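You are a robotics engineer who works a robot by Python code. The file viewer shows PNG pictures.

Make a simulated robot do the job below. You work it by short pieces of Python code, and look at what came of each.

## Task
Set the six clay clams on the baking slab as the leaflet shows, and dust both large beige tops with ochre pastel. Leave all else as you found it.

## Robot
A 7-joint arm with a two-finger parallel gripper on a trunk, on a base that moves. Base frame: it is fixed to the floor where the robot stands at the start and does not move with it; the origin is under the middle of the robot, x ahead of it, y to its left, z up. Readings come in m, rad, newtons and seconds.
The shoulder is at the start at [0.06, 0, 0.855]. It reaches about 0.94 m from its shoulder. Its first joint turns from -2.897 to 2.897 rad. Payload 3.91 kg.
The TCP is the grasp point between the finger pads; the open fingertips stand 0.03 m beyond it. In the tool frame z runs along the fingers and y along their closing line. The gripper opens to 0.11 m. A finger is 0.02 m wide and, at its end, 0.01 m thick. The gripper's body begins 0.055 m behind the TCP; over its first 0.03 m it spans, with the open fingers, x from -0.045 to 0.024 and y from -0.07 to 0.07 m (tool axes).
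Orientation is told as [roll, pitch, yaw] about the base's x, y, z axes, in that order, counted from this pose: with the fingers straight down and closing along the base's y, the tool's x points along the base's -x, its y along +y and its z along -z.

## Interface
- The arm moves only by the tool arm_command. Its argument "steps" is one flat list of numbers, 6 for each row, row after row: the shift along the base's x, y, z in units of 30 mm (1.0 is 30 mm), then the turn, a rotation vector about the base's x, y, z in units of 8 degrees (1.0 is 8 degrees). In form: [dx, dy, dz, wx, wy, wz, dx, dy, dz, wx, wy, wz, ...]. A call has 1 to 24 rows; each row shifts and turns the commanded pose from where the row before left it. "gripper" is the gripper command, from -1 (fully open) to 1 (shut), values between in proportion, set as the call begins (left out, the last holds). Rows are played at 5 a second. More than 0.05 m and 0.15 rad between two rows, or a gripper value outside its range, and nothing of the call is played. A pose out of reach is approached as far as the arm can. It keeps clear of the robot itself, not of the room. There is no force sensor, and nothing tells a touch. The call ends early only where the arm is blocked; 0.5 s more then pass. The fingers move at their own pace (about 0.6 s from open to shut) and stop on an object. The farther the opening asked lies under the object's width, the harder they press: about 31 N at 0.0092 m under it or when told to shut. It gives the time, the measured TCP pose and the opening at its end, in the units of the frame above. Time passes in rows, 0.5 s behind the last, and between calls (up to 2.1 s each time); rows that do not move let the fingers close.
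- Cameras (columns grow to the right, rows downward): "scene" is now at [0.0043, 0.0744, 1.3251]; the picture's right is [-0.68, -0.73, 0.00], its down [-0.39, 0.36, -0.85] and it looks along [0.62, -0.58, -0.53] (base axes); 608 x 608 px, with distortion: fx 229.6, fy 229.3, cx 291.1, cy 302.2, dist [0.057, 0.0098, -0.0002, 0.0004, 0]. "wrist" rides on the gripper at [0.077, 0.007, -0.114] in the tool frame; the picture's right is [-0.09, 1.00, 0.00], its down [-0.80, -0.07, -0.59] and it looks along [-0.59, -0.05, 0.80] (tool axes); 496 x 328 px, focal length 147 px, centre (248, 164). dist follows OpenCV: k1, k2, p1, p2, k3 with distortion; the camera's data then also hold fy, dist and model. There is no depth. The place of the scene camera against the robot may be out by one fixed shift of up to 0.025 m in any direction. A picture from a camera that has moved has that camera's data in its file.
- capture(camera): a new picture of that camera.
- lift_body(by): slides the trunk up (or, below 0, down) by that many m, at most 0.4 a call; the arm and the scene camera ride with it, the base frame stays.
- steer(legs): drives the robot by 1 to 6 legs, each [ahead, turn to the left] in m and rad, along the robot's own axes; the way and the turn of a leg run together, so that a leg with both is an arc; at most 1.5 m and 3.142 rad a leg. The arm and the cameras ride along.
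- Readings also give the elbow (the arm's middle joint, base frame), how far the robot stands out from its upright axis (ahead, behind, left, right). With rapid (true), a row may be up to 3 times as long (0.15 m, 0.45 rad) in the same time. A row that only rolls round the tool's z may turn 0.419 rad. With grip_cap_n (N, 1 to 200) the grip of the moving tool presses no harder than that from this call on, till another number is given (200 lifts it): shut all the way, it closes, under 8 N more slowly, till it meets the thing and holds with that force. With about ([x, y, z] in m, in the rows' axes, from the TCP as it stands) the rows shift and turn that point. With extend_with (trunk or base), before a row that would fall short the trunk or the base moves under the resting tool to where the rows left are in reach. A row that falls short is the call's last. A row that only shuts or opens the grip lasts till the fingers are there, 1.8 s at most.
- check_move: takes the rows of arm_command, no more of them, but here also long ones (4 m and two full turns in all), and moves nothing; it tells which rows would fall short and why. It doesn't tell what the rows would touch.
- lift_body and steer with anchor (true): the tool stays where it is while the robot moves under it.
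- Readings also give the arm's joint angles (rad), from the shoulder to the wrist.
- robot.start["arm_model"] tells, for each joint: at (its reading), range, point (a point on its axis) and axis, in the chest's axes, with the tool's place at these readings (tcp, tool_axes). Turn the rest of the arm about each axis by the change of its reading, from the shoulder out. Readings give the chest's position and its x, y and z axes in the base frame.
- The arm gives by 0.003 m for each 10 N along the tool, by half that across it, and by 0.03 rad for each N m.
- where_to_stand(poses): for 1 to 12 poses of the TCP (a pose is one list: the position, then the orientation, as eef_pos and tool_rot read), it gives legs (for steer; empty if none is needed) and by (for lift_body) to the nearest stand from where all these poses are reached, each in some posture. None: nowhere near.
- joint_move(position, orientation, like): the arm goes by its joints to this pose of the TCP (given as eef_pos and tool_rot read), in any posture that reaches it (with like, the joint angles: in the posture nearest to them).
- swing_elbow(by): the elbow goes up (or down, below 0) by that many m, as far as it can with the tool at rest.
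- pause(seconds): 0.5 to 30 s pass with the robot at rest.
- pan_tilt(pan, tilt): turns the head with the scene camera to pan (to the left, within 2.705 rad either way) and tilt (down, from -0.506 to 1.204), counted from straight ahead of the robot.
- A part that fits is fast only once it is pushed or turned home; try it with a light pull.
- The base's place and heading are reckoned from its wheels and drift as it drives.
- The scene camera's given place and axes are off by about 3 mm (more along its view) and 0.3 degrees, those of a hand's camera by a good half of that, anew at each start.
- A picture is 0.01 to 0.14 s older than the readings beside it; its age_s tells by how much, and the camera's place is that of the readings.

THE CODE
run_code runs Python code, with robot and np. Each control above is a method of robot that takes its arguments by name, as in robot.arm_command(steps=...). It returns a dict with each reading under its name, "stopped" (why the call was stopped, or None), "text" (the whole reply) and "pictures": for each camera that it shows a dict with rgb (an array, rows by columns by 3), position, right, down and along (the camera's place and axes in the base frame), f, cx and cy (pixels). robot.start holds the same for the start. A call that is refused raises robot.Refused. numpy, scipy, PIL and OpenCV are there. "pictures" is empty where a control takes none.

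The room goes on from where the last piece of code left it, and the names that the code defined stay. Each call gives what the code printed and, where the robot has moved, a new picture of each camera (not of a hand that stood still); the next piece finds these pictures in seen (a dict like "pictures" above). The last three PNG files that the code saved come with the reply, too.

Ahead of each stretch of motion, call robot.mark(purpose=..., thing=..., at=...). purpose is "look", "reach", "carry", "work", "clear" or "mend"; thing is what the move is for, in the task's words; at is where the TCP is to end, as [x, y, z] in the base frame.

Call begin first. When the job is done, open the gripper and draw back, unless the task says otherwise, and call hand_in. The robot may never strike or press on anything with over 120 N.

Request:
begin()

```text
The code runs in /workdir/runs/start0.
t: 0.0
eef_pos: [0.2572, -0.2178, 1.0483]
tool_rot: [0.001, 0.001, -0.001]
grip_width: 0.1098
joint angles: [0.192, -0.295, -0.478, 1.873, -0.134, 1.532, -0.646]
elbow: [-0.019, -0.0007, 1.2289]
trunk travel left (down, up): [-0.3, 0.31]
robot x, y, heading: [-0.0021, 0.0008, 0.0]
stands out: [0.312, 0.25, 0.258, 0.288]
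chest position: [0.0004, -0.0004, 0.8535]
chest axes: [[1.0, 0.0, 0.0], [0.0, 1.0, 0.0], [0.0, 0.0, 1.0]]
head pan, tilt: [-0.752, 0.559]
at 0 s; pictures: scene, wrist
```

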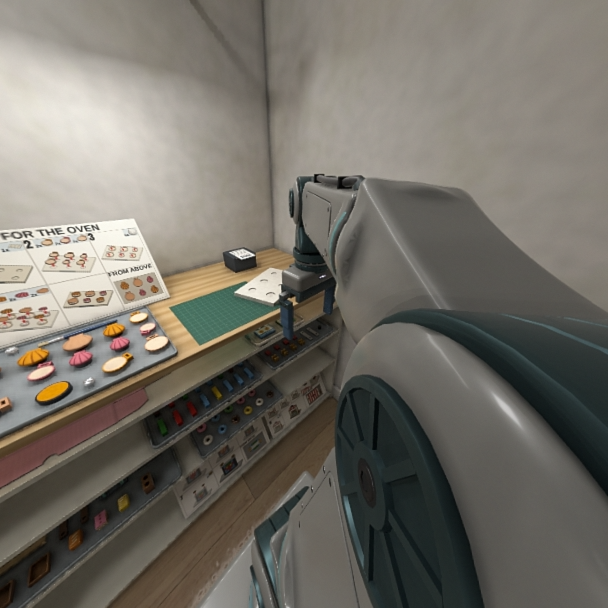

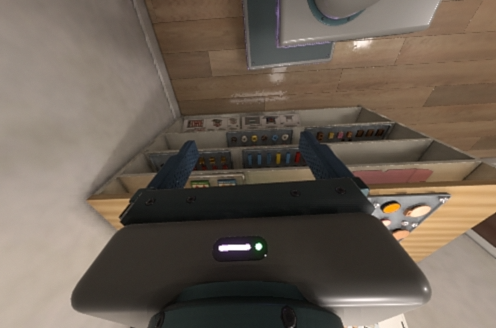

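```python
import json
print({k:v for k,v in robot.start.items() if k not in ('pictures','text')})
print({k:v for k,v in robot.start['pictures']['scene'].items() if k!='rgb'})
print({k:v for k,v in robot.start['pictures']['wrist'].items() if k!='rgb'})
robot.mark(purpose="look", thing="leaflet and clay clams", at=[0.2572,-0.2178,1.0483])
r=robot.pan_tilt(pan=0.0, tilt=0.6)
print(r['text'])
```

```text
{'stopped': None, 't': 0.0, 'eef_pos': [0.2572, -0.2178, 1.0483], 'tool_rot': [0.001, 0.001, -0.001], 'grip_width': 0.1098, 'joint angles': [0.192, -0.295, -0.478, 1.873, -0.134, 1.532, -0.646], 'elbow': [-0.019, -0.0007, 1.2289], 'trunk travel left (down, up)': [-0.3, 0.31], 'robot x, y, heading': [-0.0021, 0.0008, 0.0], 'stands out': [0.312, 0.25, 0.258, 0.288], 'chest position': [0.0004, -0.0004, 0.8535], 'chest axes': [[1.0, 0.0, 0.0], [0.0, 1.0, 0.0], [0.0, 0.0, 1.0]], 'head pan, tilt': [-0.752, 0.559], 'arm_model': {'at': [0.19181, -0.29461, -0.47752, 1.87256, -0.13387, 1.53257, -0.6463], 'range': [[-2.86234, 2.86234], [-1.46608, 2.05949], [-2.56563, 2.56563], [0.03491, 2.56563], [-2.86234, 2.86234], [-2.00713, 2.00713], [-3.00197, 3.00197]], 'point': [[0.06, 0.0, -0.1599], [0.06, 0.0, 0.0001], [0.0275, 0.0063, 0.1092], [-0.0201, -0.0022, 0.3734], [0.0674, -0.0745, 0.4066], [0.2572, -0.2177, 0.3975], [0.2572, -0.2177, 0.3275]], 'axis': [[0.0, 0.0, -1.0], [0.1906, 0.9817, 0.0], [-0.285, 0.0553, 0.9569], [0.601, 0.788, 0.1334], [0.7977, -0.6019, -0.0382], [0.6023, 0.7983, 0.0], [0.0, 0.0, -1.0]], 'slides': [False, False, False, False, False, False, False], 'tcp': [0.2572, -0.2177, 0.1925], 'tool_axes': [[-1.0, 0.0, 0.0], [0.0, 1.0, 0.0], [0.0, 0.0, -1.0]]}}
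{'position': array([0.0043, 0.0744, 1.3251]), 'right': array([-0.6831, -0.7304,  0.    ]), 'down': array([-0.3874,  0.3623, -0.8477]), 'along': array([ 0.6192, -0.5791, -0.5304]), 'f': 229.6, 'cx': 291.1, 'cy': 302.2, 'fy': 229.3, 'dist': array([ 0.057 ,  0.0098, -0.0002,  0.0004,  0.    ]), 'model': 'radial', 'age_s': 0.016}
{'position': array([ 0.1807, -0.2115,  1.1629]), 'right': array([ 8.690e-02,  9.962e-01, -5.000e-04]), 'down': array([ 0.8018, -0.0697,  0.5936]), 'along': array([ 0.5913, -0.052 , -0.8048]), 'f': 147.3, 'cx': 248.0, 'cy': 164.0, 'age_s': 0.031}
t: 1.5
eef_pos: [0.2572, -0.2178, 1.0483]
tool_rot: [0.001, 0.001, -0.001]
grip_width: 0.1098
joint angles: [0.192, -0.295, -0.478, 1.873, -0.134, 1.532, -0.646]
elbow: [-0.019, -0.0007, 1.2289]
trunk travel left (down, up): [-0.3, 0.31]
robot x, y, heading: [-0.0021, 0.0008, 0.0]
stands out: [0.312, 0.25, 0.258, 0.288]
chest position: [0.0004, -0.0004, 0.8535]
chest axes: [[1.0, 0.0, 0.0], [0.0, 1.0, 0.0], [0.0, 0.0, 1.0]]
head pan, tilt: [0.002, 0.6]
at 2 s; pictures: scene, wrist
```

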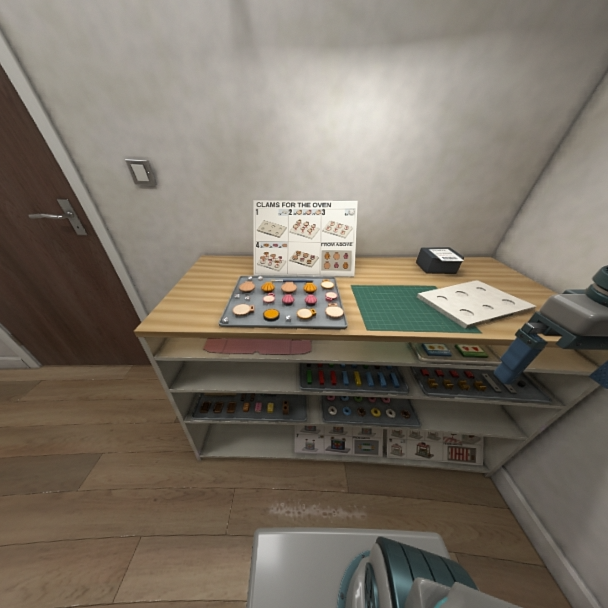

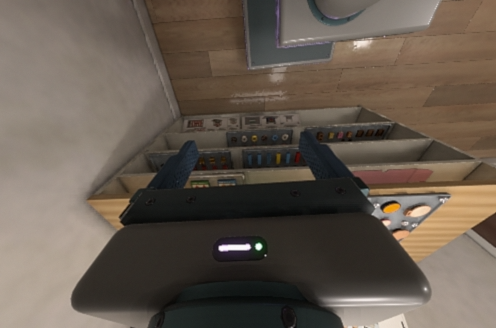

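```python
import cv2
from PIL import Image
def crop(pic,box,scale,name):
    a=pic['rgb'] if isinstance(pic,dict) else pic
    im=Image.fromarray(a).crop(box); im=im.resize((int(im.width*scale),int(im.height*scale)),Image.LANCZOS); im.save(name)
S0=robot.start['pictures']['scene']; S1=seen['scene']
crop(S1,(200,190,380,340),6,'a.png')
crop(S0,(0,200,200,440),5,'b.png')
print({k:v for k,v in S1.items() if k!='rgb'})
def ray(p,u,v):
    if 'dist' in p:
        K=np.array([[p['f'],0,p['cx']],[0,p['fy'],p['cy']],[0,0,1]])
        x,y=cv2.undistortPointsIter(np.array([[[u,v]]],float),K,np.array(p['dist']),None,None,(3,100,1e-9))[0,0]
    else:
        x,y=(u-p['cx'])/p['f'],(v-p['cy'])/p['f']
    d=np.array(p['along'])+x*np.array(p['right'])+y*np.array(p['down'])
    return np.array(p['position']),d/np.linalg.norm(d)
def onz(p,u,v,z):
    o,d=ray(p,u,v); return o+d*(z-o[2])/d[2]
def proj(p,P):
    P=np.atleast_2d(P)-np.array(p['position'])
    c=np.stack([P@p['right'],P@p['down'],P@p['along']],1)
    x=c[:,0]/c[:,2];y=c[:,1]/c[:,2]
    if 'dist' in p:
        k1,k2,p1,p2,k3=p['dist'];r2=x*x+y*y;rad=1+k1*r2+k2*r2**2+k3*r2**3
        x,y=x*rad+2*p1*x*y+p2*(r2+2*x*x),y*rad+p1*(r2+2*y*y)+2*p2*x*y
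        return np.stack([p['cx']+p['f']*x,p['cy']+p['fy']*y],1)
    return np.stack([p['cx']+p['f']*x,p['cy']+p['f']*y],1)
def tri(obs):
    A=np.zeros((3,3));b=np.zeros(3)
    for p,u,v in obs:
        o,d=ray(p,u,v);M=np.eye(3)-np.outer(d,d);A+=M;b+=M@o
    P=np.linalg.solve(A,b)
    return P,[np.round(proj(p,P)[0]-[u,v],1) for p,u,v in obs]
print(onz(S1,199,459,0),onz(S1,490,474,0))
W0=seen['wrist']
print(tri([(S1,271,315),(W0,391,208)]))
```

```text
{'position': array([0.0325, 0.1502, 1.3207]), 'right': array([ 0.0011, -1.    ,  0.    ]), 'down': array([-5.645e-01, -7.000e-04, -8.255e-01]), 'along': array([ 0.8255,  0.0009, -0.5645]), 'f': 229.6, 'cx': 291.1, 'cy': 302.2, 'fy': 229.3, 'dist': array([ 0.057 ,  0.0098, -0.0002,  0.0004,  0.    ]), 'model': 'radial', 'age_s': 0.015}
[0.57115872 0.61186101 0.        ] [ 0.53543411 -0.78142305  0.        ]
(array([0.62046419, 0.21607332, 0.86473559]), [array([-0.1,  0.9]), array([0.2, 1. ])])
at 2 s; pictures: a.png, b.png
```

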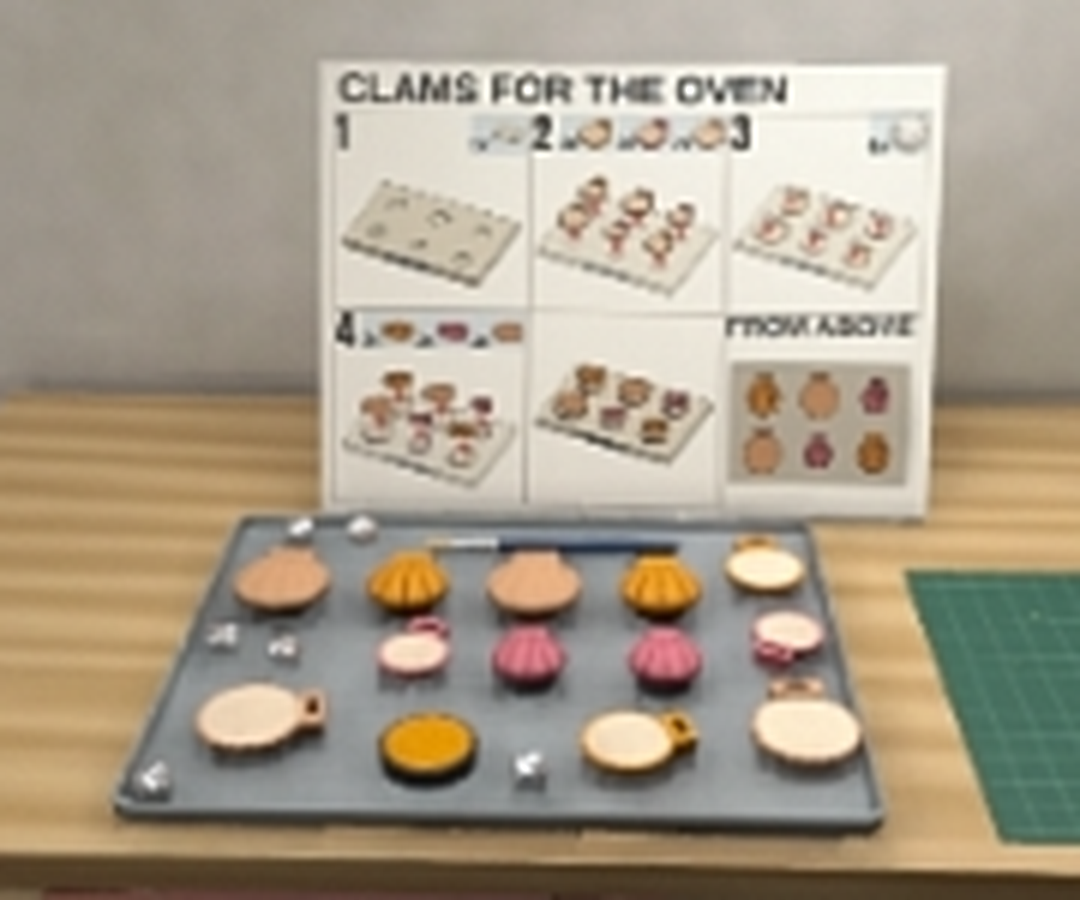

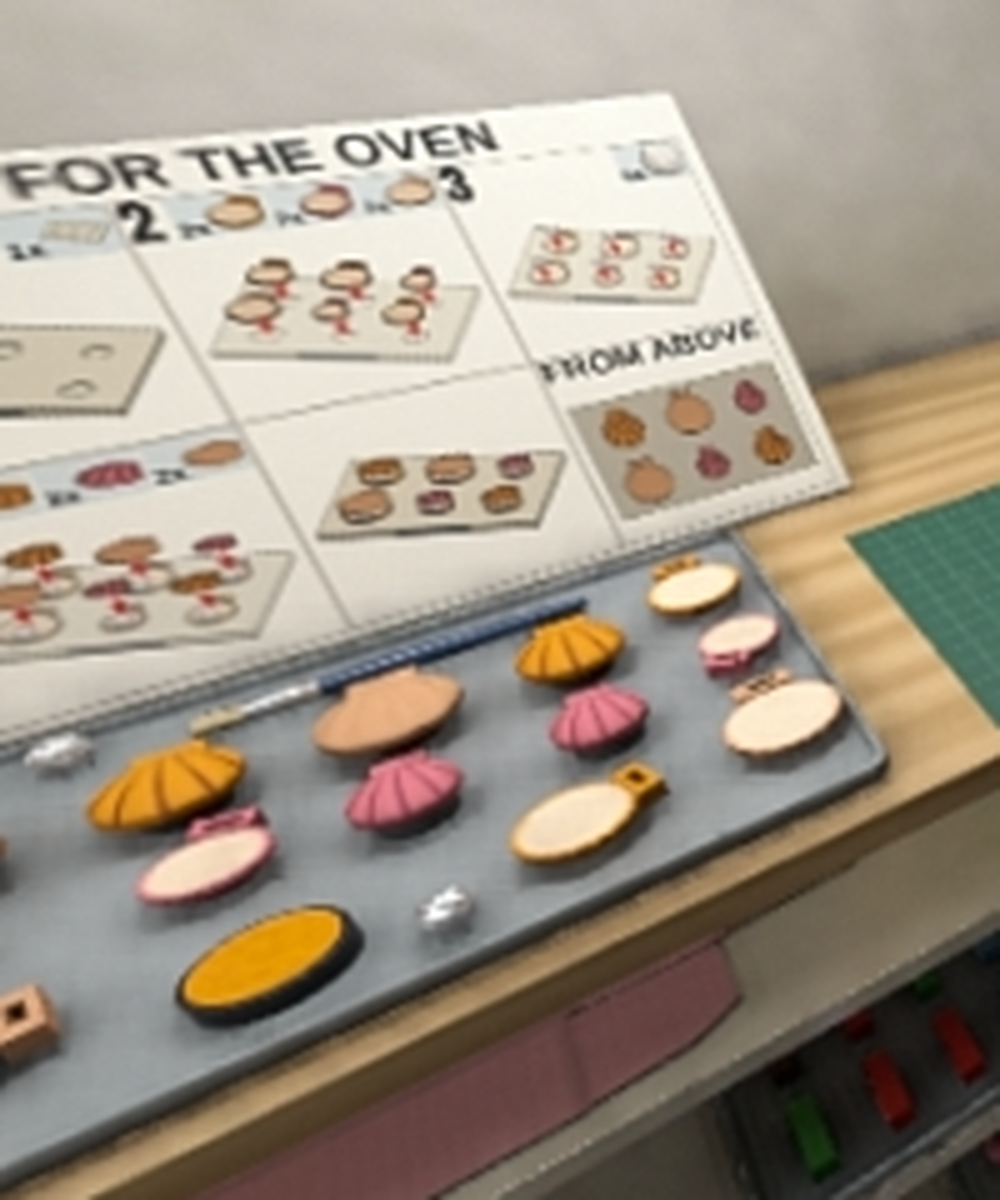

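```python
for z in (0.84,0.86):
  print(z)
  for n,(u,v) in dict(tFL=(135,330),tBL=(201,256),tBR=(494,258),tF=(400,337),trFL=(219,325),trFR=(347,327),trBL=(240,276),trBR=(335,277),sl1=(417,294),sl2=(477,281),sl3=(535,307),sl4=(466,324),box=(440,272)).items():
    print(n,np.round(onz(S1,u,v,z),3))
crop(S1,(400,235,560,345),6,'a.png')
crop(S0,(200,230,340,340),7,'b.png')
print(tri([(S1,271.3,314),(S0,54,391.7)]))
print(tri([(S1,417,294),(S0,234,293)]))
```

```text
0.84
tFL [0.583 0.632 0.84 ]
tBL [1.159 0.618 0.84 ]
tBR [ 1.115 -0.83   0.84 ]
tF [ 0.551 -0.176  0.84 ]
trFL [0.605 0.383 0.84 ]
trFR [ 0.595 -0.028  0.84 ]
trBL [0.941 0.378 0.84 ]
trBR [ 0.933 -0.042  0.84 ]
sl1 [ 0.792 -0.332  0.84 ]
sl2 [ 0.89  -0.611  0.84 ]
sl3 [ 0.707 -0.673  0.84 ]
sl4 [ 0.614 -0.402  0.84 ]
box [ 0.974 -0.511  0.84 ]
0.86
tFL [0.56  0.611 0.86 ]
tBL [1.112 0.599 0.86 ]
tBR [ 1.07  -0.789  0.86 ]
tF [ 0.529 -0.162  0.86 ]
trFL [0.581 0.373 0.86 ]
trFR [ 0.572 -0.02   0.86 ]
trBL [0.903 0.368 0.86 ]
trBR [ 0.895 -0.034  0.86 ]
sl1 [ 0.76  -0.312  0.86 ]
sl2 [ 0.855 -0.579  0.86 ]
sl3 [ 0.679 -0.639  0.86 ]
sl4 [ 0.59  -0.379  0.86 ]
box [ 0.935 -0.484  0.86 ]
(array([0.62812368, 0.2155242 , 0.86558645]), [array([-0. ,  0.3]), array([-0.1, -0.4])])
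(array([ 0.76747286, -0.31710097,  0.85458593]), [array([-0. ,  0.2]), array([-0. , -0.2])])
at 2 s; pictures: a.png, b.png
```

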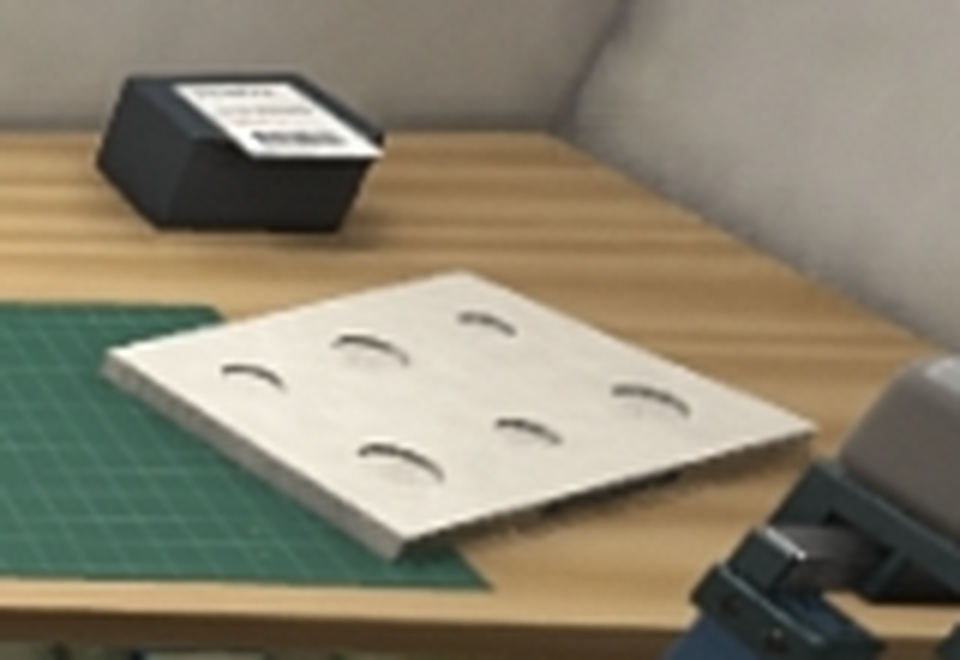

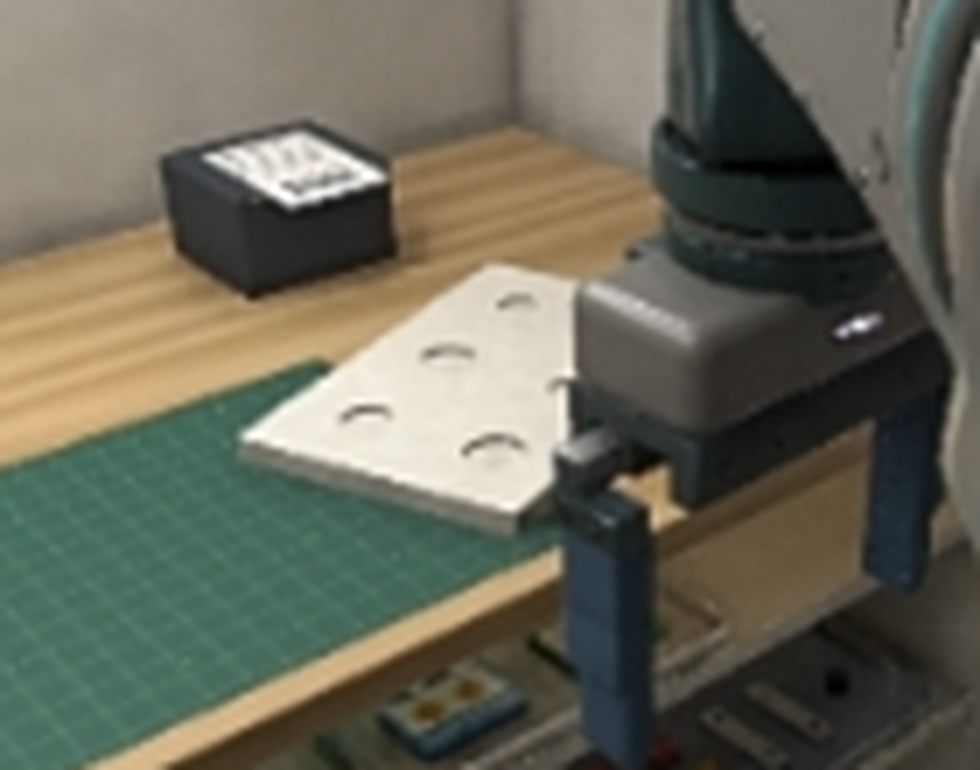

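```python
for z in (0.1,0.2,0.3,0.35,0.4):
    print(z,np.round(onz(S1,255,529,z),3),np.round(onz(S1,441,532,z),3),np.round(onz(W0,249,68,z),3),np.round(onz(W0,278,48,z),3),np.round(onz(W0,423,31,z),3))
from scipy.spatial.transform import Rotation as Rot
R0=np.diag([-1.,1,-1])
def Rtool(rpy): return Rot.from_euler('xyz',rpy).as_matrix()@R0
def overlay(p,pts,box,scale,name,col=(255,0,0)):
    im=Image.fromarray(p['rgb']).crop(box); im=np.array(im.resize((int(im.width*scale),int(im.height*scale)),Image.BICUBIC))
    for u,v in proj(p,np.array(pts)):
        cv2.circle(im,(int(round((u+.5-box[0])*scale)),int(round((v+.5-box[1])*scale))),2,col,-1)
    Image.fromarray(im).save(name)
tcp=np.array([0.2572,-0.2178,1.0483]);R=Rtool([0.001,0.001,-0.001])
pts=[tcp+R@np.array([x,s*y,0.03]) for x in(-.01,.01) for y in (.055,.065) for s in (-1,1)]
overlay(S1,pts,(480,300,608,410),7,'a.png')
overlay(S0,pts,(265,270,355,350),9,'b.png')
overlay(W0,pts,(120,120,380,230),4,'c.png')
poses=[[0.9,0.32,0.88,0,0,0],[0.82,-0.56,0.92,0,0,0.33],[0.62,0.35,0.88,0,0,0],[0.64,-0.41,0.9,0,0,0.33]]
print(robot.where_to_stand(poses=poses))
```

```text
0.1 [0.305 0.286 0.1  ] [ 0.312 -0.403  0.1  ] [ 0.243 -0.211  0.1  ] [ 0.162 -0.04   0.1  ] [0.158 0.735 0.1  ]
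0.2 [0.282 0.275 0.2  ] [ 0.289 -0.358  0.2  ] [ 0.237 -0.211  0.2  ] [ 0.164 -0.056  0.2  ] [0.16  0.646 0.2  ]
0.3 [0.26  0.264 0.3  ] [ 0.266 -0.312  0.3  ] [ 0.231 -0.211  0.3  ] [ 0.166 -0.072  0.3  ] [0.162 0.557 0.3  ]
0.35 [0.249 0.259 0.35 ] [ 0.255 -0.29   0.35 ] [ 0.228 -0.211  0.35 ] [ 0.167 -0.08   0.35 ] [0.163 0.512 0.35 ]
0.4 [0.238 0.253 0.4  ] [ 0.243 -0.267  0.4  ] [ 0.225 -0.211  0.4  ] [ 0.167 -0.088  0.4  ] [0.164 0.468 0.4  ]
{'stopped': None, 'text': 'legs: None\nby: None', 'legs': None, 'by': None, 'pictures': {}}
at 2 s; pictures: scene, wrist, a.png, b.png, c.png
```

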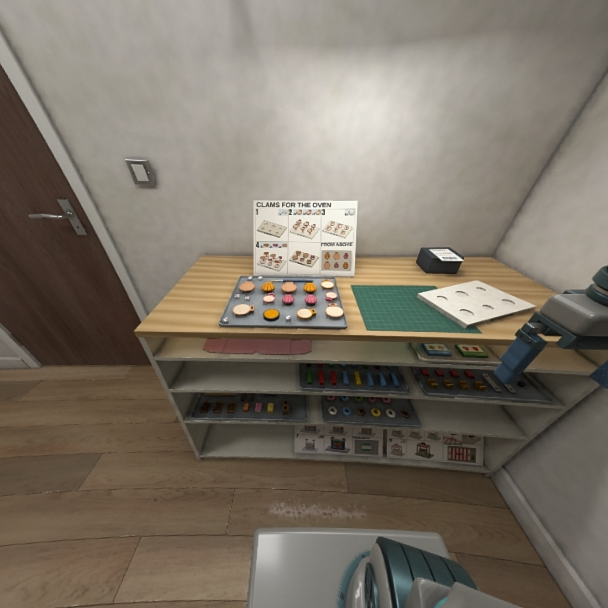

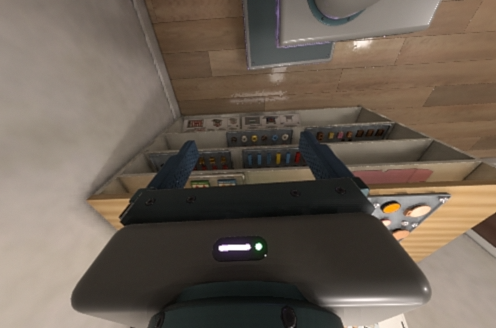

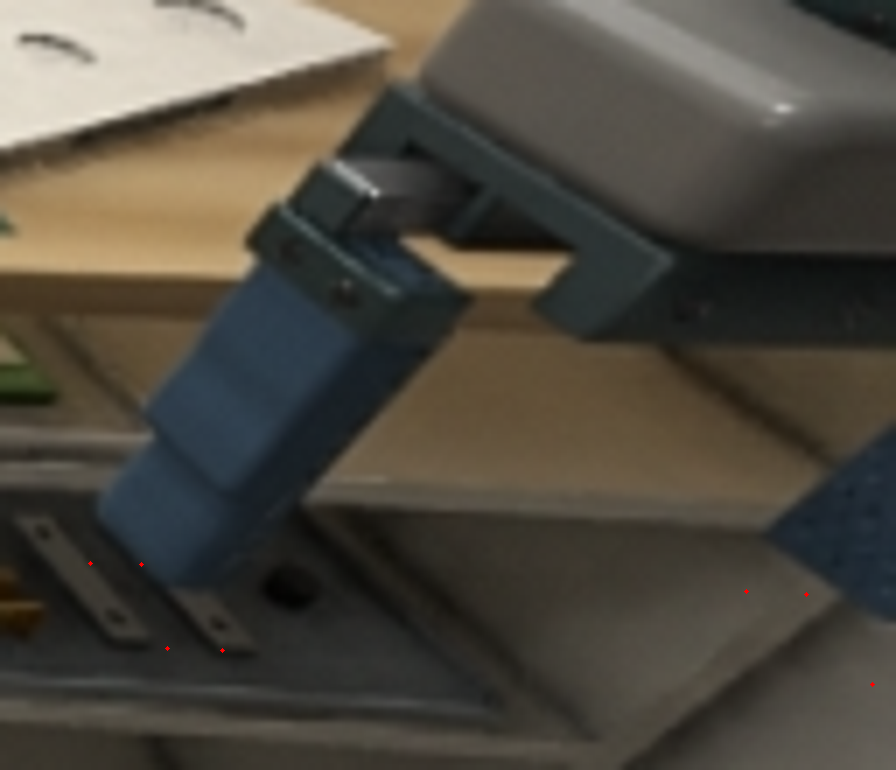

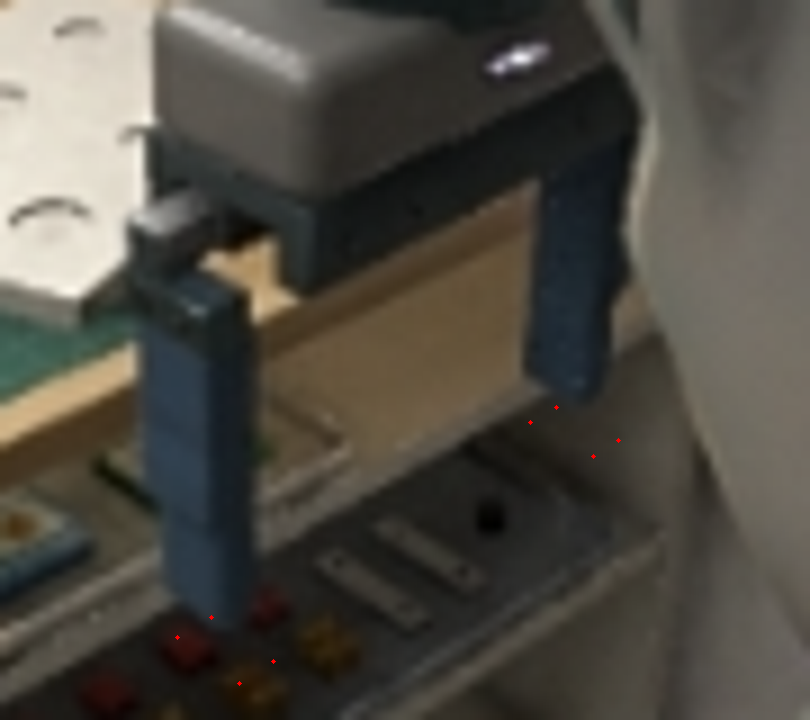

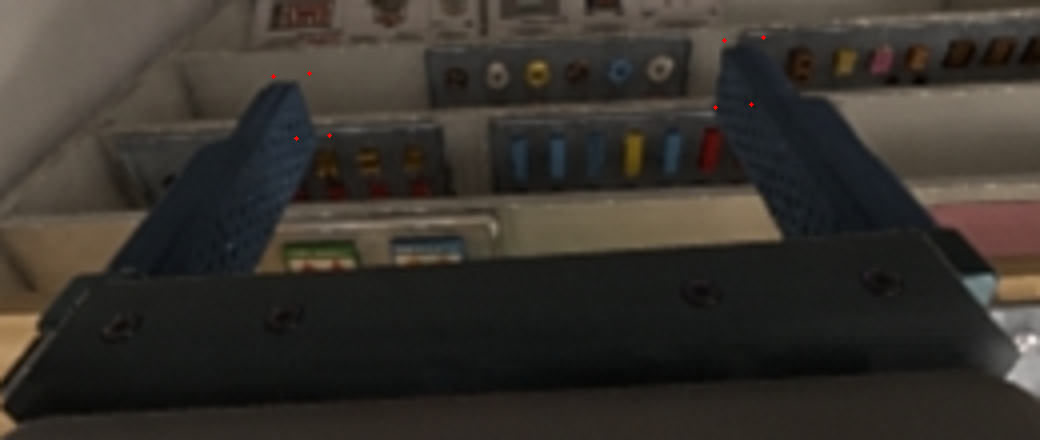

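```python
for ps in ([poses[0]],[poses[1]],poses[2:],[poses[0],poses[3]],[poses[1],poses[2]],[[0.86,0.32,0.88,0,0,0],[0.8,-0.54,0.92,0,0,0.33]]):
    r=robot.where_to_stand(poses=ps);print(ps,r['legs'],r['by'])
AM=robot.start['arm_model']
def fk(q,chest=np.zeros(3),Rc=np.eye(3),all=False):
    T=np.eye(4);pts=[]
    for i in range(7):
        a=np.array(AM['axis'][i]);a=a/np.linalg.norm(a);p=np.array(AM['point'][i])
        pts.append(chest+Rc@(T[:3,:3]@p+T[:3,3]))
        Ri=Rot.from_rotvec(a*(q[i]-AM['at'][i])).as_matrix()
        Ti=np.eye(4);Ti[:3,:3]=Ri;Ti[:3,3]=p-Ri@p
        T=T@Ti
    P=chest+Rc@(T[:3,:3]@np.array(AM['tcp'])+T[:3,3]);Rr=Rc@T[:3,:3]@np.array(AM['tool_axes']).T
    return (P,Rr,np.array(pts)) if all else (P,Rr)
for q4 in (0.035,0.2,0.4,0.6,1.0):
    q=list(AM['at']);q[3]=q4
    P,Rr,pp=fk(q,all=True);print(q4,np.linalg.norm(pp[5]-pp[1]))
print(np.round(fk([0]*7,all=True)[2],3),np.round(fk([0]*7)[1],2))
```

```text
[[0.9, 0.32, 0.88, 0, 0, 0]] [[0.0, 0.927], [0.375, 0.0], [0.0, -0.927]] 0.2
[[0.82, -0.56, 0.92, 0, 0, 0.33]] [[0.0, -1.03], [0.4373, 0.0], [0.0, 1.03]] 0.1
[[0.62, 0.35, 0.88, 0, 0, 0], [0.64, -0.41, 0.9, 0, 0, 0.33]] [[0.0, -0.321], [0.2372, 0.0], [0.0, 0.321]] 0.0
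[[0.9, 0.32, 0.88, 0, 0, 0], [0.64, -0.41, 0.9, 0, 0, 0.33]] [[0.0, 0.321], [0.2372, 0.0], [0.0, -0.321]] 0.2
[[0.82, -0.56, 0.92, 0, 0, 0.33], [0.62, 0.35, 0.88, 0, 0, 0]] [[0.0, -0.588], [0.2704, 0.0], [0.0, 0.588]] 0.2
[[0.86, 0.32, 0.88, 0, 0, 0], [0.8, -0.54, 0.92, 0, 0, 0.33]] None None
0.035 0.7311188711527405
0.2 0.733816541730977
0.4 0.7304060570700511
0.6 0.7197098785414371
1.0 0.676962346266108
[[ 0.06   0.    -0.16 ]
 [ 0.06   0.     0.   ]
 [ 0.06  -0.     0.114]
 [ 0.098 -0.     0.38 ]
 [ 0.06  -0.     0.492]
 [ 0.06   0.     0.73 ]
 [ 0.06   0.     0.8  ]] [[ 1.  0.  0.]
 [-0.  1.  0.]
 [-0. -0.  1.]]
at 2 s; pictures: scene, wrist
```

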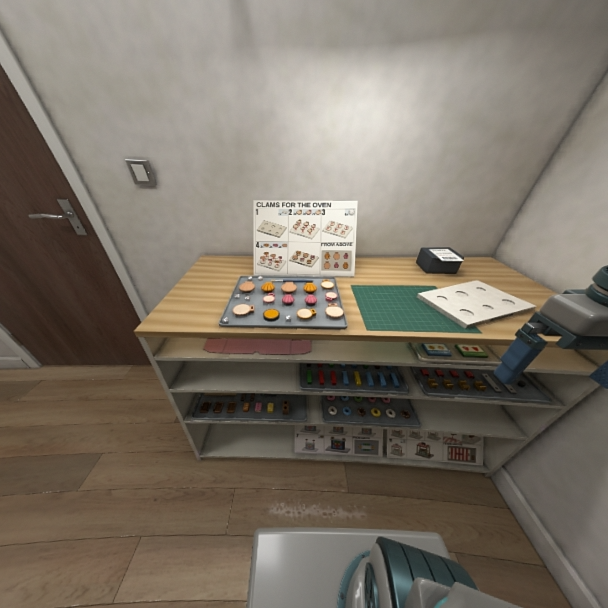

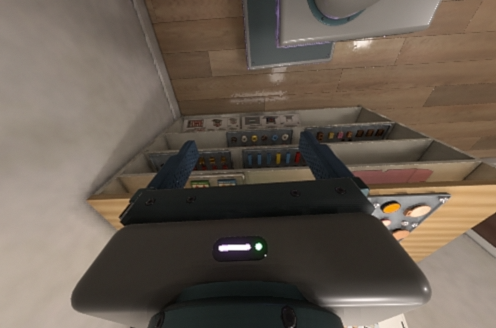

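```python
from scipy.optimize import least_squares
def sh(p,d):
    q=dict(p);q['position']=np.array(p['position'])+d;return q
def c2p(x,y,box,s): return (x/s+box[0]-.5,y/s+box[1]-.5)
obs=[(S1,[0.009,0.064],c2p(100,515,(480,300),7)),(S1,[-0.009,0.064],c2p(175,587,(480,300),7)),(S1,[-0.009,0.055],c2p(215,583,(480,300),7)),(S1,[0.009,-0.055],c2p(768,535,(480,300),7)),
(S0,[0.009,0.064],c2p(165,585,(265,270),9)),(S0,[-0.009,0.064],c2p(225,630,(265,270),9)),(S0,[-0.009,0.055],c2p(250,610,(265,270),9)),(S0,[0.009,-0.055],c2p(527,372,(265,270),9)),(S0,[-0.009,-0.055],c2p(580,405,(265,270),9))]
def res(d):
    return np.concatenate([proj(sh(p,d),tcp+np.array([o[0],o[1],-0.029]))[0]-uv for p,o,uv in obs]+[d*30])
o=least_squares(res,np.zeros(3));print(o.x,np.round(o.fun,1));DS=o.x
S1s=sh(S1,DS);S0s=sh(S0,DS)
print(tri([(S1s,271.3,314),(W0,391,208)]))
print(tri([(S1s,271.3,314),(S0s,54,391.7)]))
items=dict(pan=(428,742),p1=(300,527),p2=(361,527),p3=(222,636),p4=(283,648),p5=(152,778),p6=(528,768),tB1=(282,580),tO1=(408,580),tB2=(534,582),tO2=(660,587),tP1=(528,657),tP2=(665,658),bO1=(765,570),bP1=(787,633),bB1=(806,732),bO2=(628,740),bB2=(250,716),bP2=(413,652),brT=(430,545),brE=(678,548),lfL=(322,510),lfR=(925,518))
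for k,(x,y) in items.items(): print(k,np.round(onz(S1s,*c2p(x,y,(200,190),6),0.85),3))
for k,(x,y) in dict(h1=(250,385),h2=(368,357),h3=(485,330),h4=(398,468),h5=(526,438),h6=(648,405)).items(): print(k,np.round(onz(S1s,*c2p(x,y,(400,235),6),0.843),3))
for n,(u,v) in dict(tFL=(135,330),tF0=(300,334.5),tF=(400,337)).items(): print(n,np.round(onz(S1s,u,v,0.83),3))
print(onz(S1s,199,459,0),onz(S1s,490,474,0))
```

```text
[-0.00375714 -0.00250609 -0.01247929] [ 0.5 -0.6 -0.2 -0.2  1.2  0.7 -0.4  0.2 -0.2  0.3 -0.7 -0.2 -0.  -0.1
 -0.9  0.6 -0.5  0.3 -0.1 -0.1 -0.4]
(array([0.61264642, 0.2113487 , 0.86485935]), [array([ 0. , -0.4]), array([-0.1, -0.4])])
(array([0.62436654, 0.2130181 , 0.85310717]), [array([-0. ,  0.3]), array([-0.1, -0.4])])
pan [0.634 0.215 0.85 ]
p1 [0.883 0.323 0.85 ]
p2 [0.884 0.28  0.85 ]
p3 [0.742 0.349 0.85 ]
p4 [0.729 0.31  0.85 ]
p5 [0.603 0.359 0.85 ]
p6 [0.611 0.16  0.85 ]
tB1 [0.81  0.324 0.85 ]
tO1 [0.811 0.241 0.85 ]
tB2 [0.808 0.159 0.85 ]
tO2 [0.802 0.077 0.85 ]
tP1 [0.719 0.161 0.85 ]
tP2 [0.718 0.079 0.85 ]
bO1 [0.824 0.006 0.85 ]
bP1 [0.746 0.002 0.85 ]
bB1 [0.644 0.006 0.85 ]
bO2 [0.636 0.105 0.85 ]
bB2 [0.659 0.317 0.85 ]
bP2 [0.725 0.231 0.85 ]
brT [0.858 0.23  0.85 ]
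brE [0.854 0.061 0.85 ]
lfL [0.909 0.311 0.85 ]
lfR [ 0.897 -0.116  0.85 ]
h1 [ 0.732 -0.389  0.843]
h2 [ 0.763 -0.473  0.843]
h3 [ 0.794 -0.559  0.843]
h4 [ 0.65  -0.422  0.843]
h5 [ 0.678 -0.505  0.843]
h6 [ 0.711 -0.59   0.843]
tFL [0.576 0.627 0.83 ]
tF0 [0.553 0.121 0.83 ]
tF [ 0.544 -0.177  0.83 ]
[0.56231179 0.60499268 0.        ] [ 0.52692475 -0.77512624  0.        ]
at 2 s; pictures: none, as the robot has not moved
```

```python
th=0.666;Rr=0.2095
robot.mark(purpose="reach", thing="clay clams on the tray", at=[0.51,-0.31,1.048])
r=robot.steer(legs=[[Rr*th,-th],[Rr*(th-0.02),th-0.02]])
print(r['text'])
```

```text
t: 5.5
eef_pos: [0.5141, -0.3159, 1.0468]
tool_rot: [0.001, -0.001, -0.023]
grip_width: 0.1098
joint angles: [0.192, -0.293, -0.476, 1.873, -0.134, 1.532, -0.646]
elbow: [0.244, -0.0933, 1.2278]
trunk travel left (down, up): [-0.3, 0.31]
robot x, y, heading: [0.2656, -0.091, -0.019]
stands out: [0.312, 0.259, 0.258, 0.288]
chest position: [0.2626, -0.0922, 0.8558]
chest axes: [[0.9998, -0.0217, 0.0], [0.0217, 0.9998, 0.0], [0.0, 0.0, 1.0]]
head pan, tilt: [0.002, 0.6]
at 6 s; pictures: scene, wrist
```

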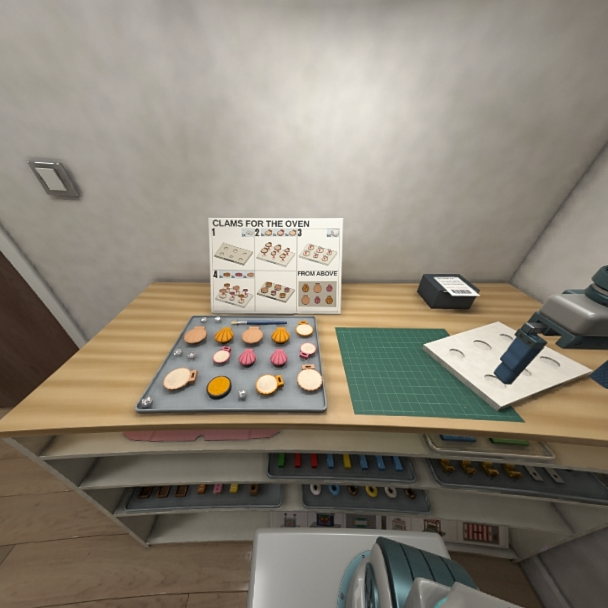

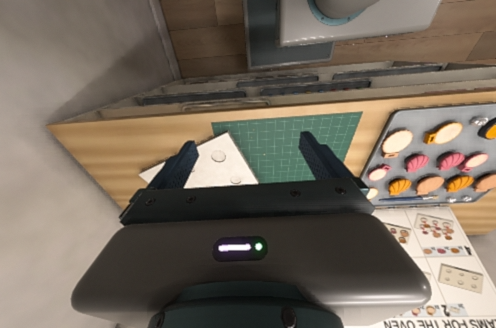

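```python
S2=seen['scene'];W2=seen['wrist']
def virt(p,center,fov_px,size,up=np.array([0,0,1.])):
    o=np.array(p['position']);a=np.array(center)-o;a/=np.linalg.norm(a)
    r_=np.cross(a,up);r_/=np.linalg.norm(r_);d=np.cross(a,r_)
    w,h=size;xx,yy=np.meshgrid(np.arange(w)-w/2,np.arange(h)-h/2)
    P=o+a+xx.reshape(-1,1)/fov_px*r_+yy.reshape(-1,1)/fov_px*d
    uv=proj(p,P).astype(np.float32).reshape(h,w,2)
    return cv2.remap(p['rgb'],uv[...,0],uv[...,1],cv2.INTER_LANCZOS4)
def ortho(p,x0,x1,y0,y1,z,res=0.0004,interp=cv2.INTER_CUBIC):
    xs=np.arange(x1,x0,-res);ys=np.arange(y1,y0,-res)
    Y,X=np.meshgrid(ys,xs)
    uv=proj(p,np.stack([X.ravel(),Y.ravel(),np.full(X.size,z)],1)).astype(np.float32).reshape(*X.shape,2)
    return cv2.remap(p['rgb'],uv[...,0],uv[...,1],interp)
def save(a,n): Image.fromarray(a).save(n)
robot.mark(purpose="look", thing="leaflet", at=[0.5141,-0.3159,1.0468])
robot.pan_tilt(pan=-0.78,tilt=0.92)
S3=robot.capture(camera='scene')['pictures']['scene']
save(virt(S3,[0.95,0.1,0.94],2200,(1300,900)),'a.png')
save(virt(S3,[0.74,0.17,0.85],1900,(1400,900)),'b.png')
```

```text
at 7 s; pictures: scene, wrist, a.png, b.png
```

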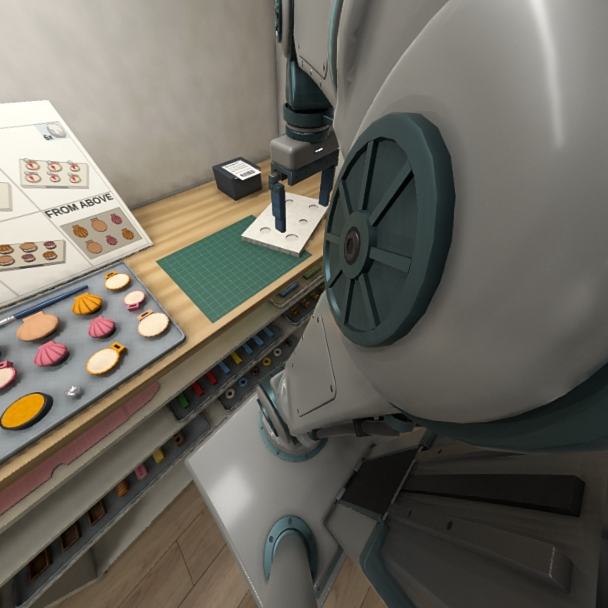

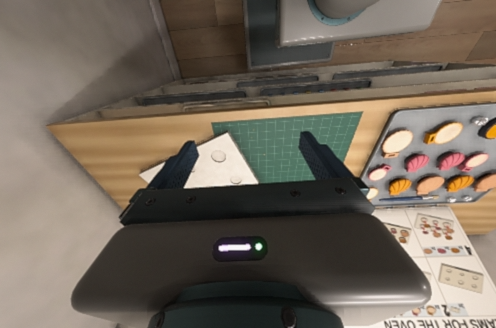

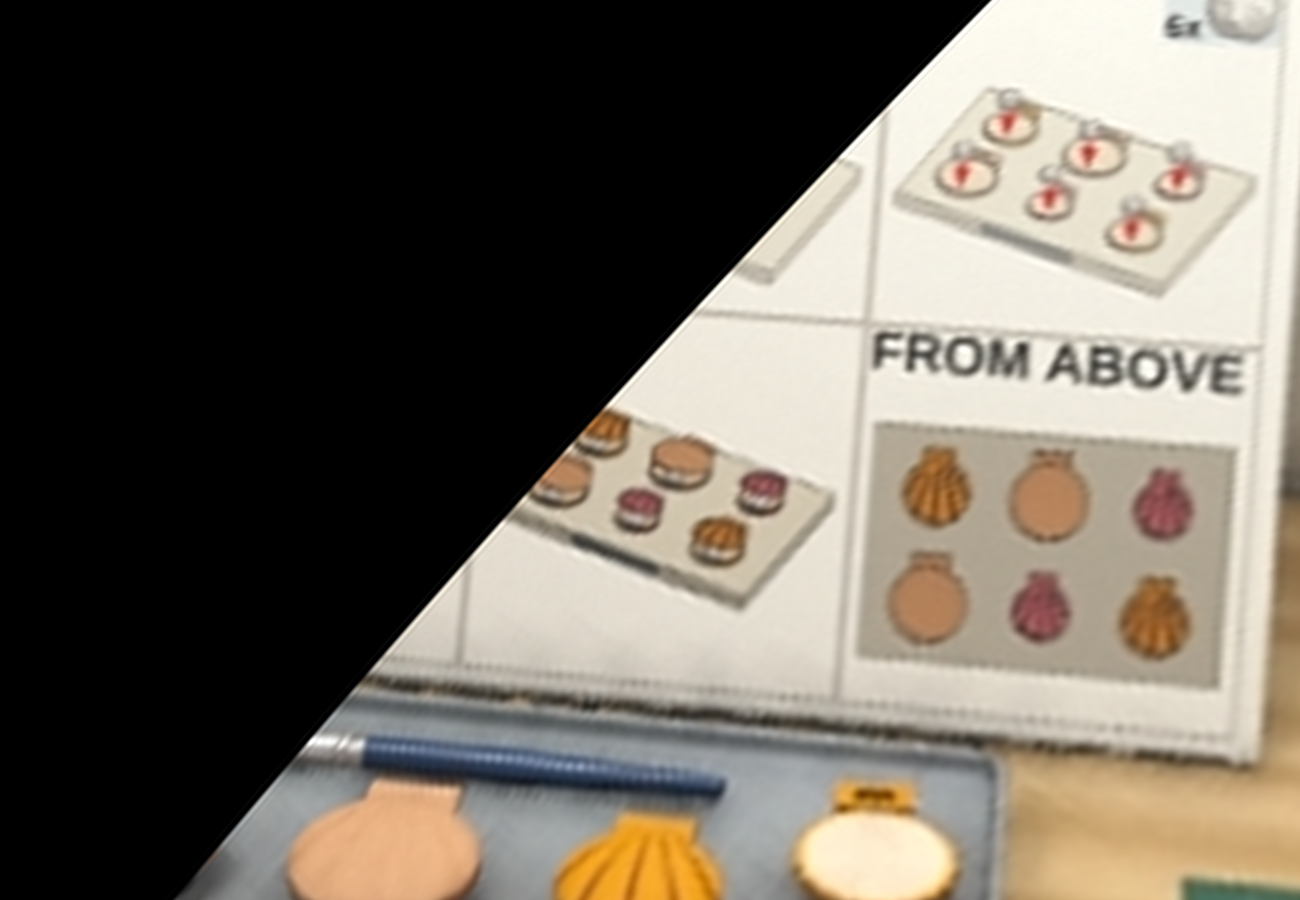

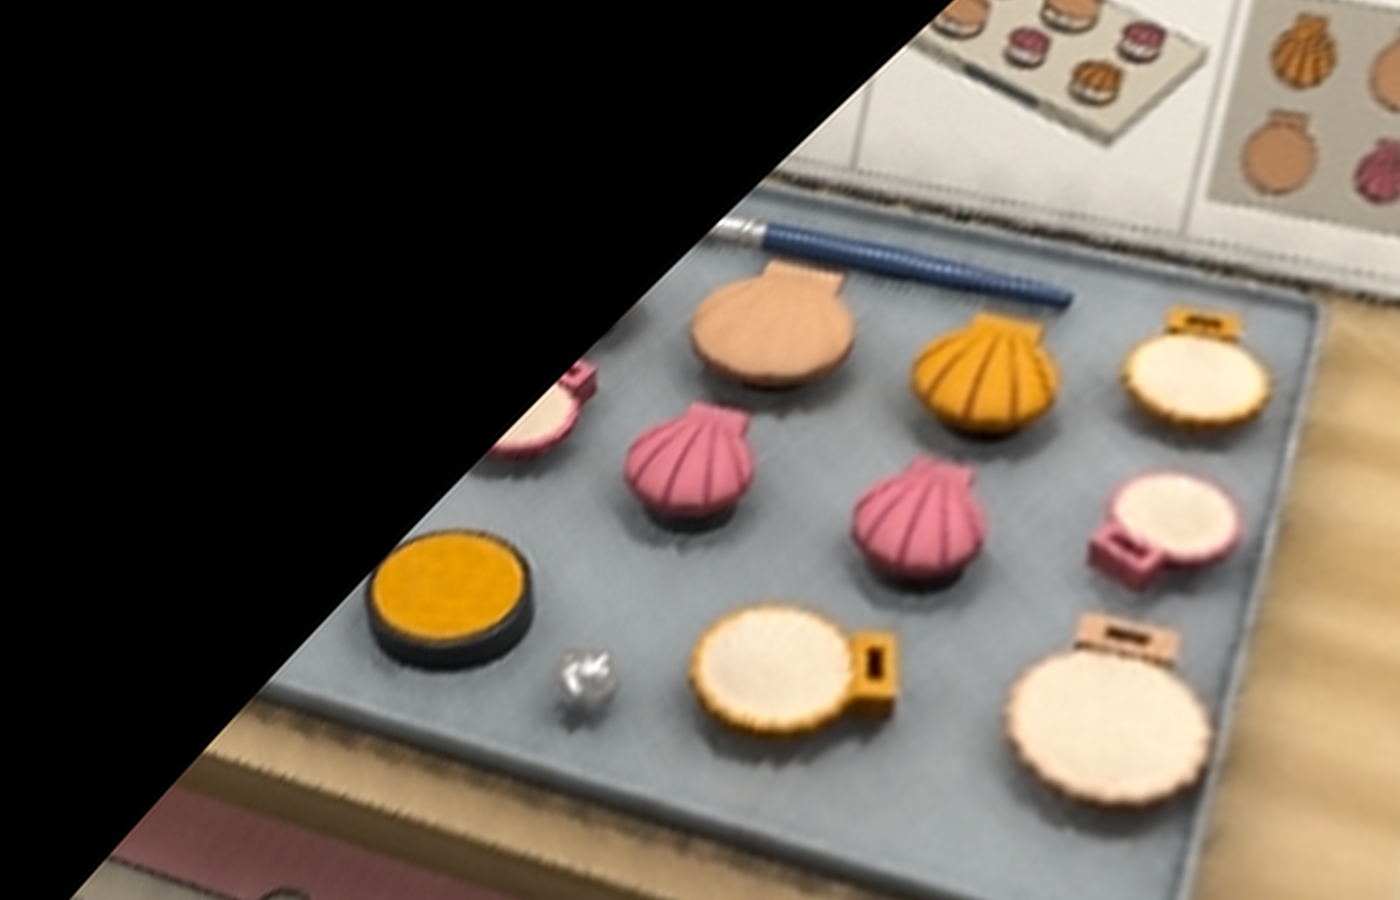

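```python
robot.pan_tilt(pan=0.85,tilt=1.05)
S4=robot.capture(camera='scene')['pictures']['scene']
save(virt(S4,[0.95,0.1,0.96],2200,(1400,1000)),'a.png')
save(virt(S4,[0.74,0.17,0.85],1900,(1500,1000)),'b.png')
```

```text
at 9 s; pictures: scene, wrist, a.png, b.png
```

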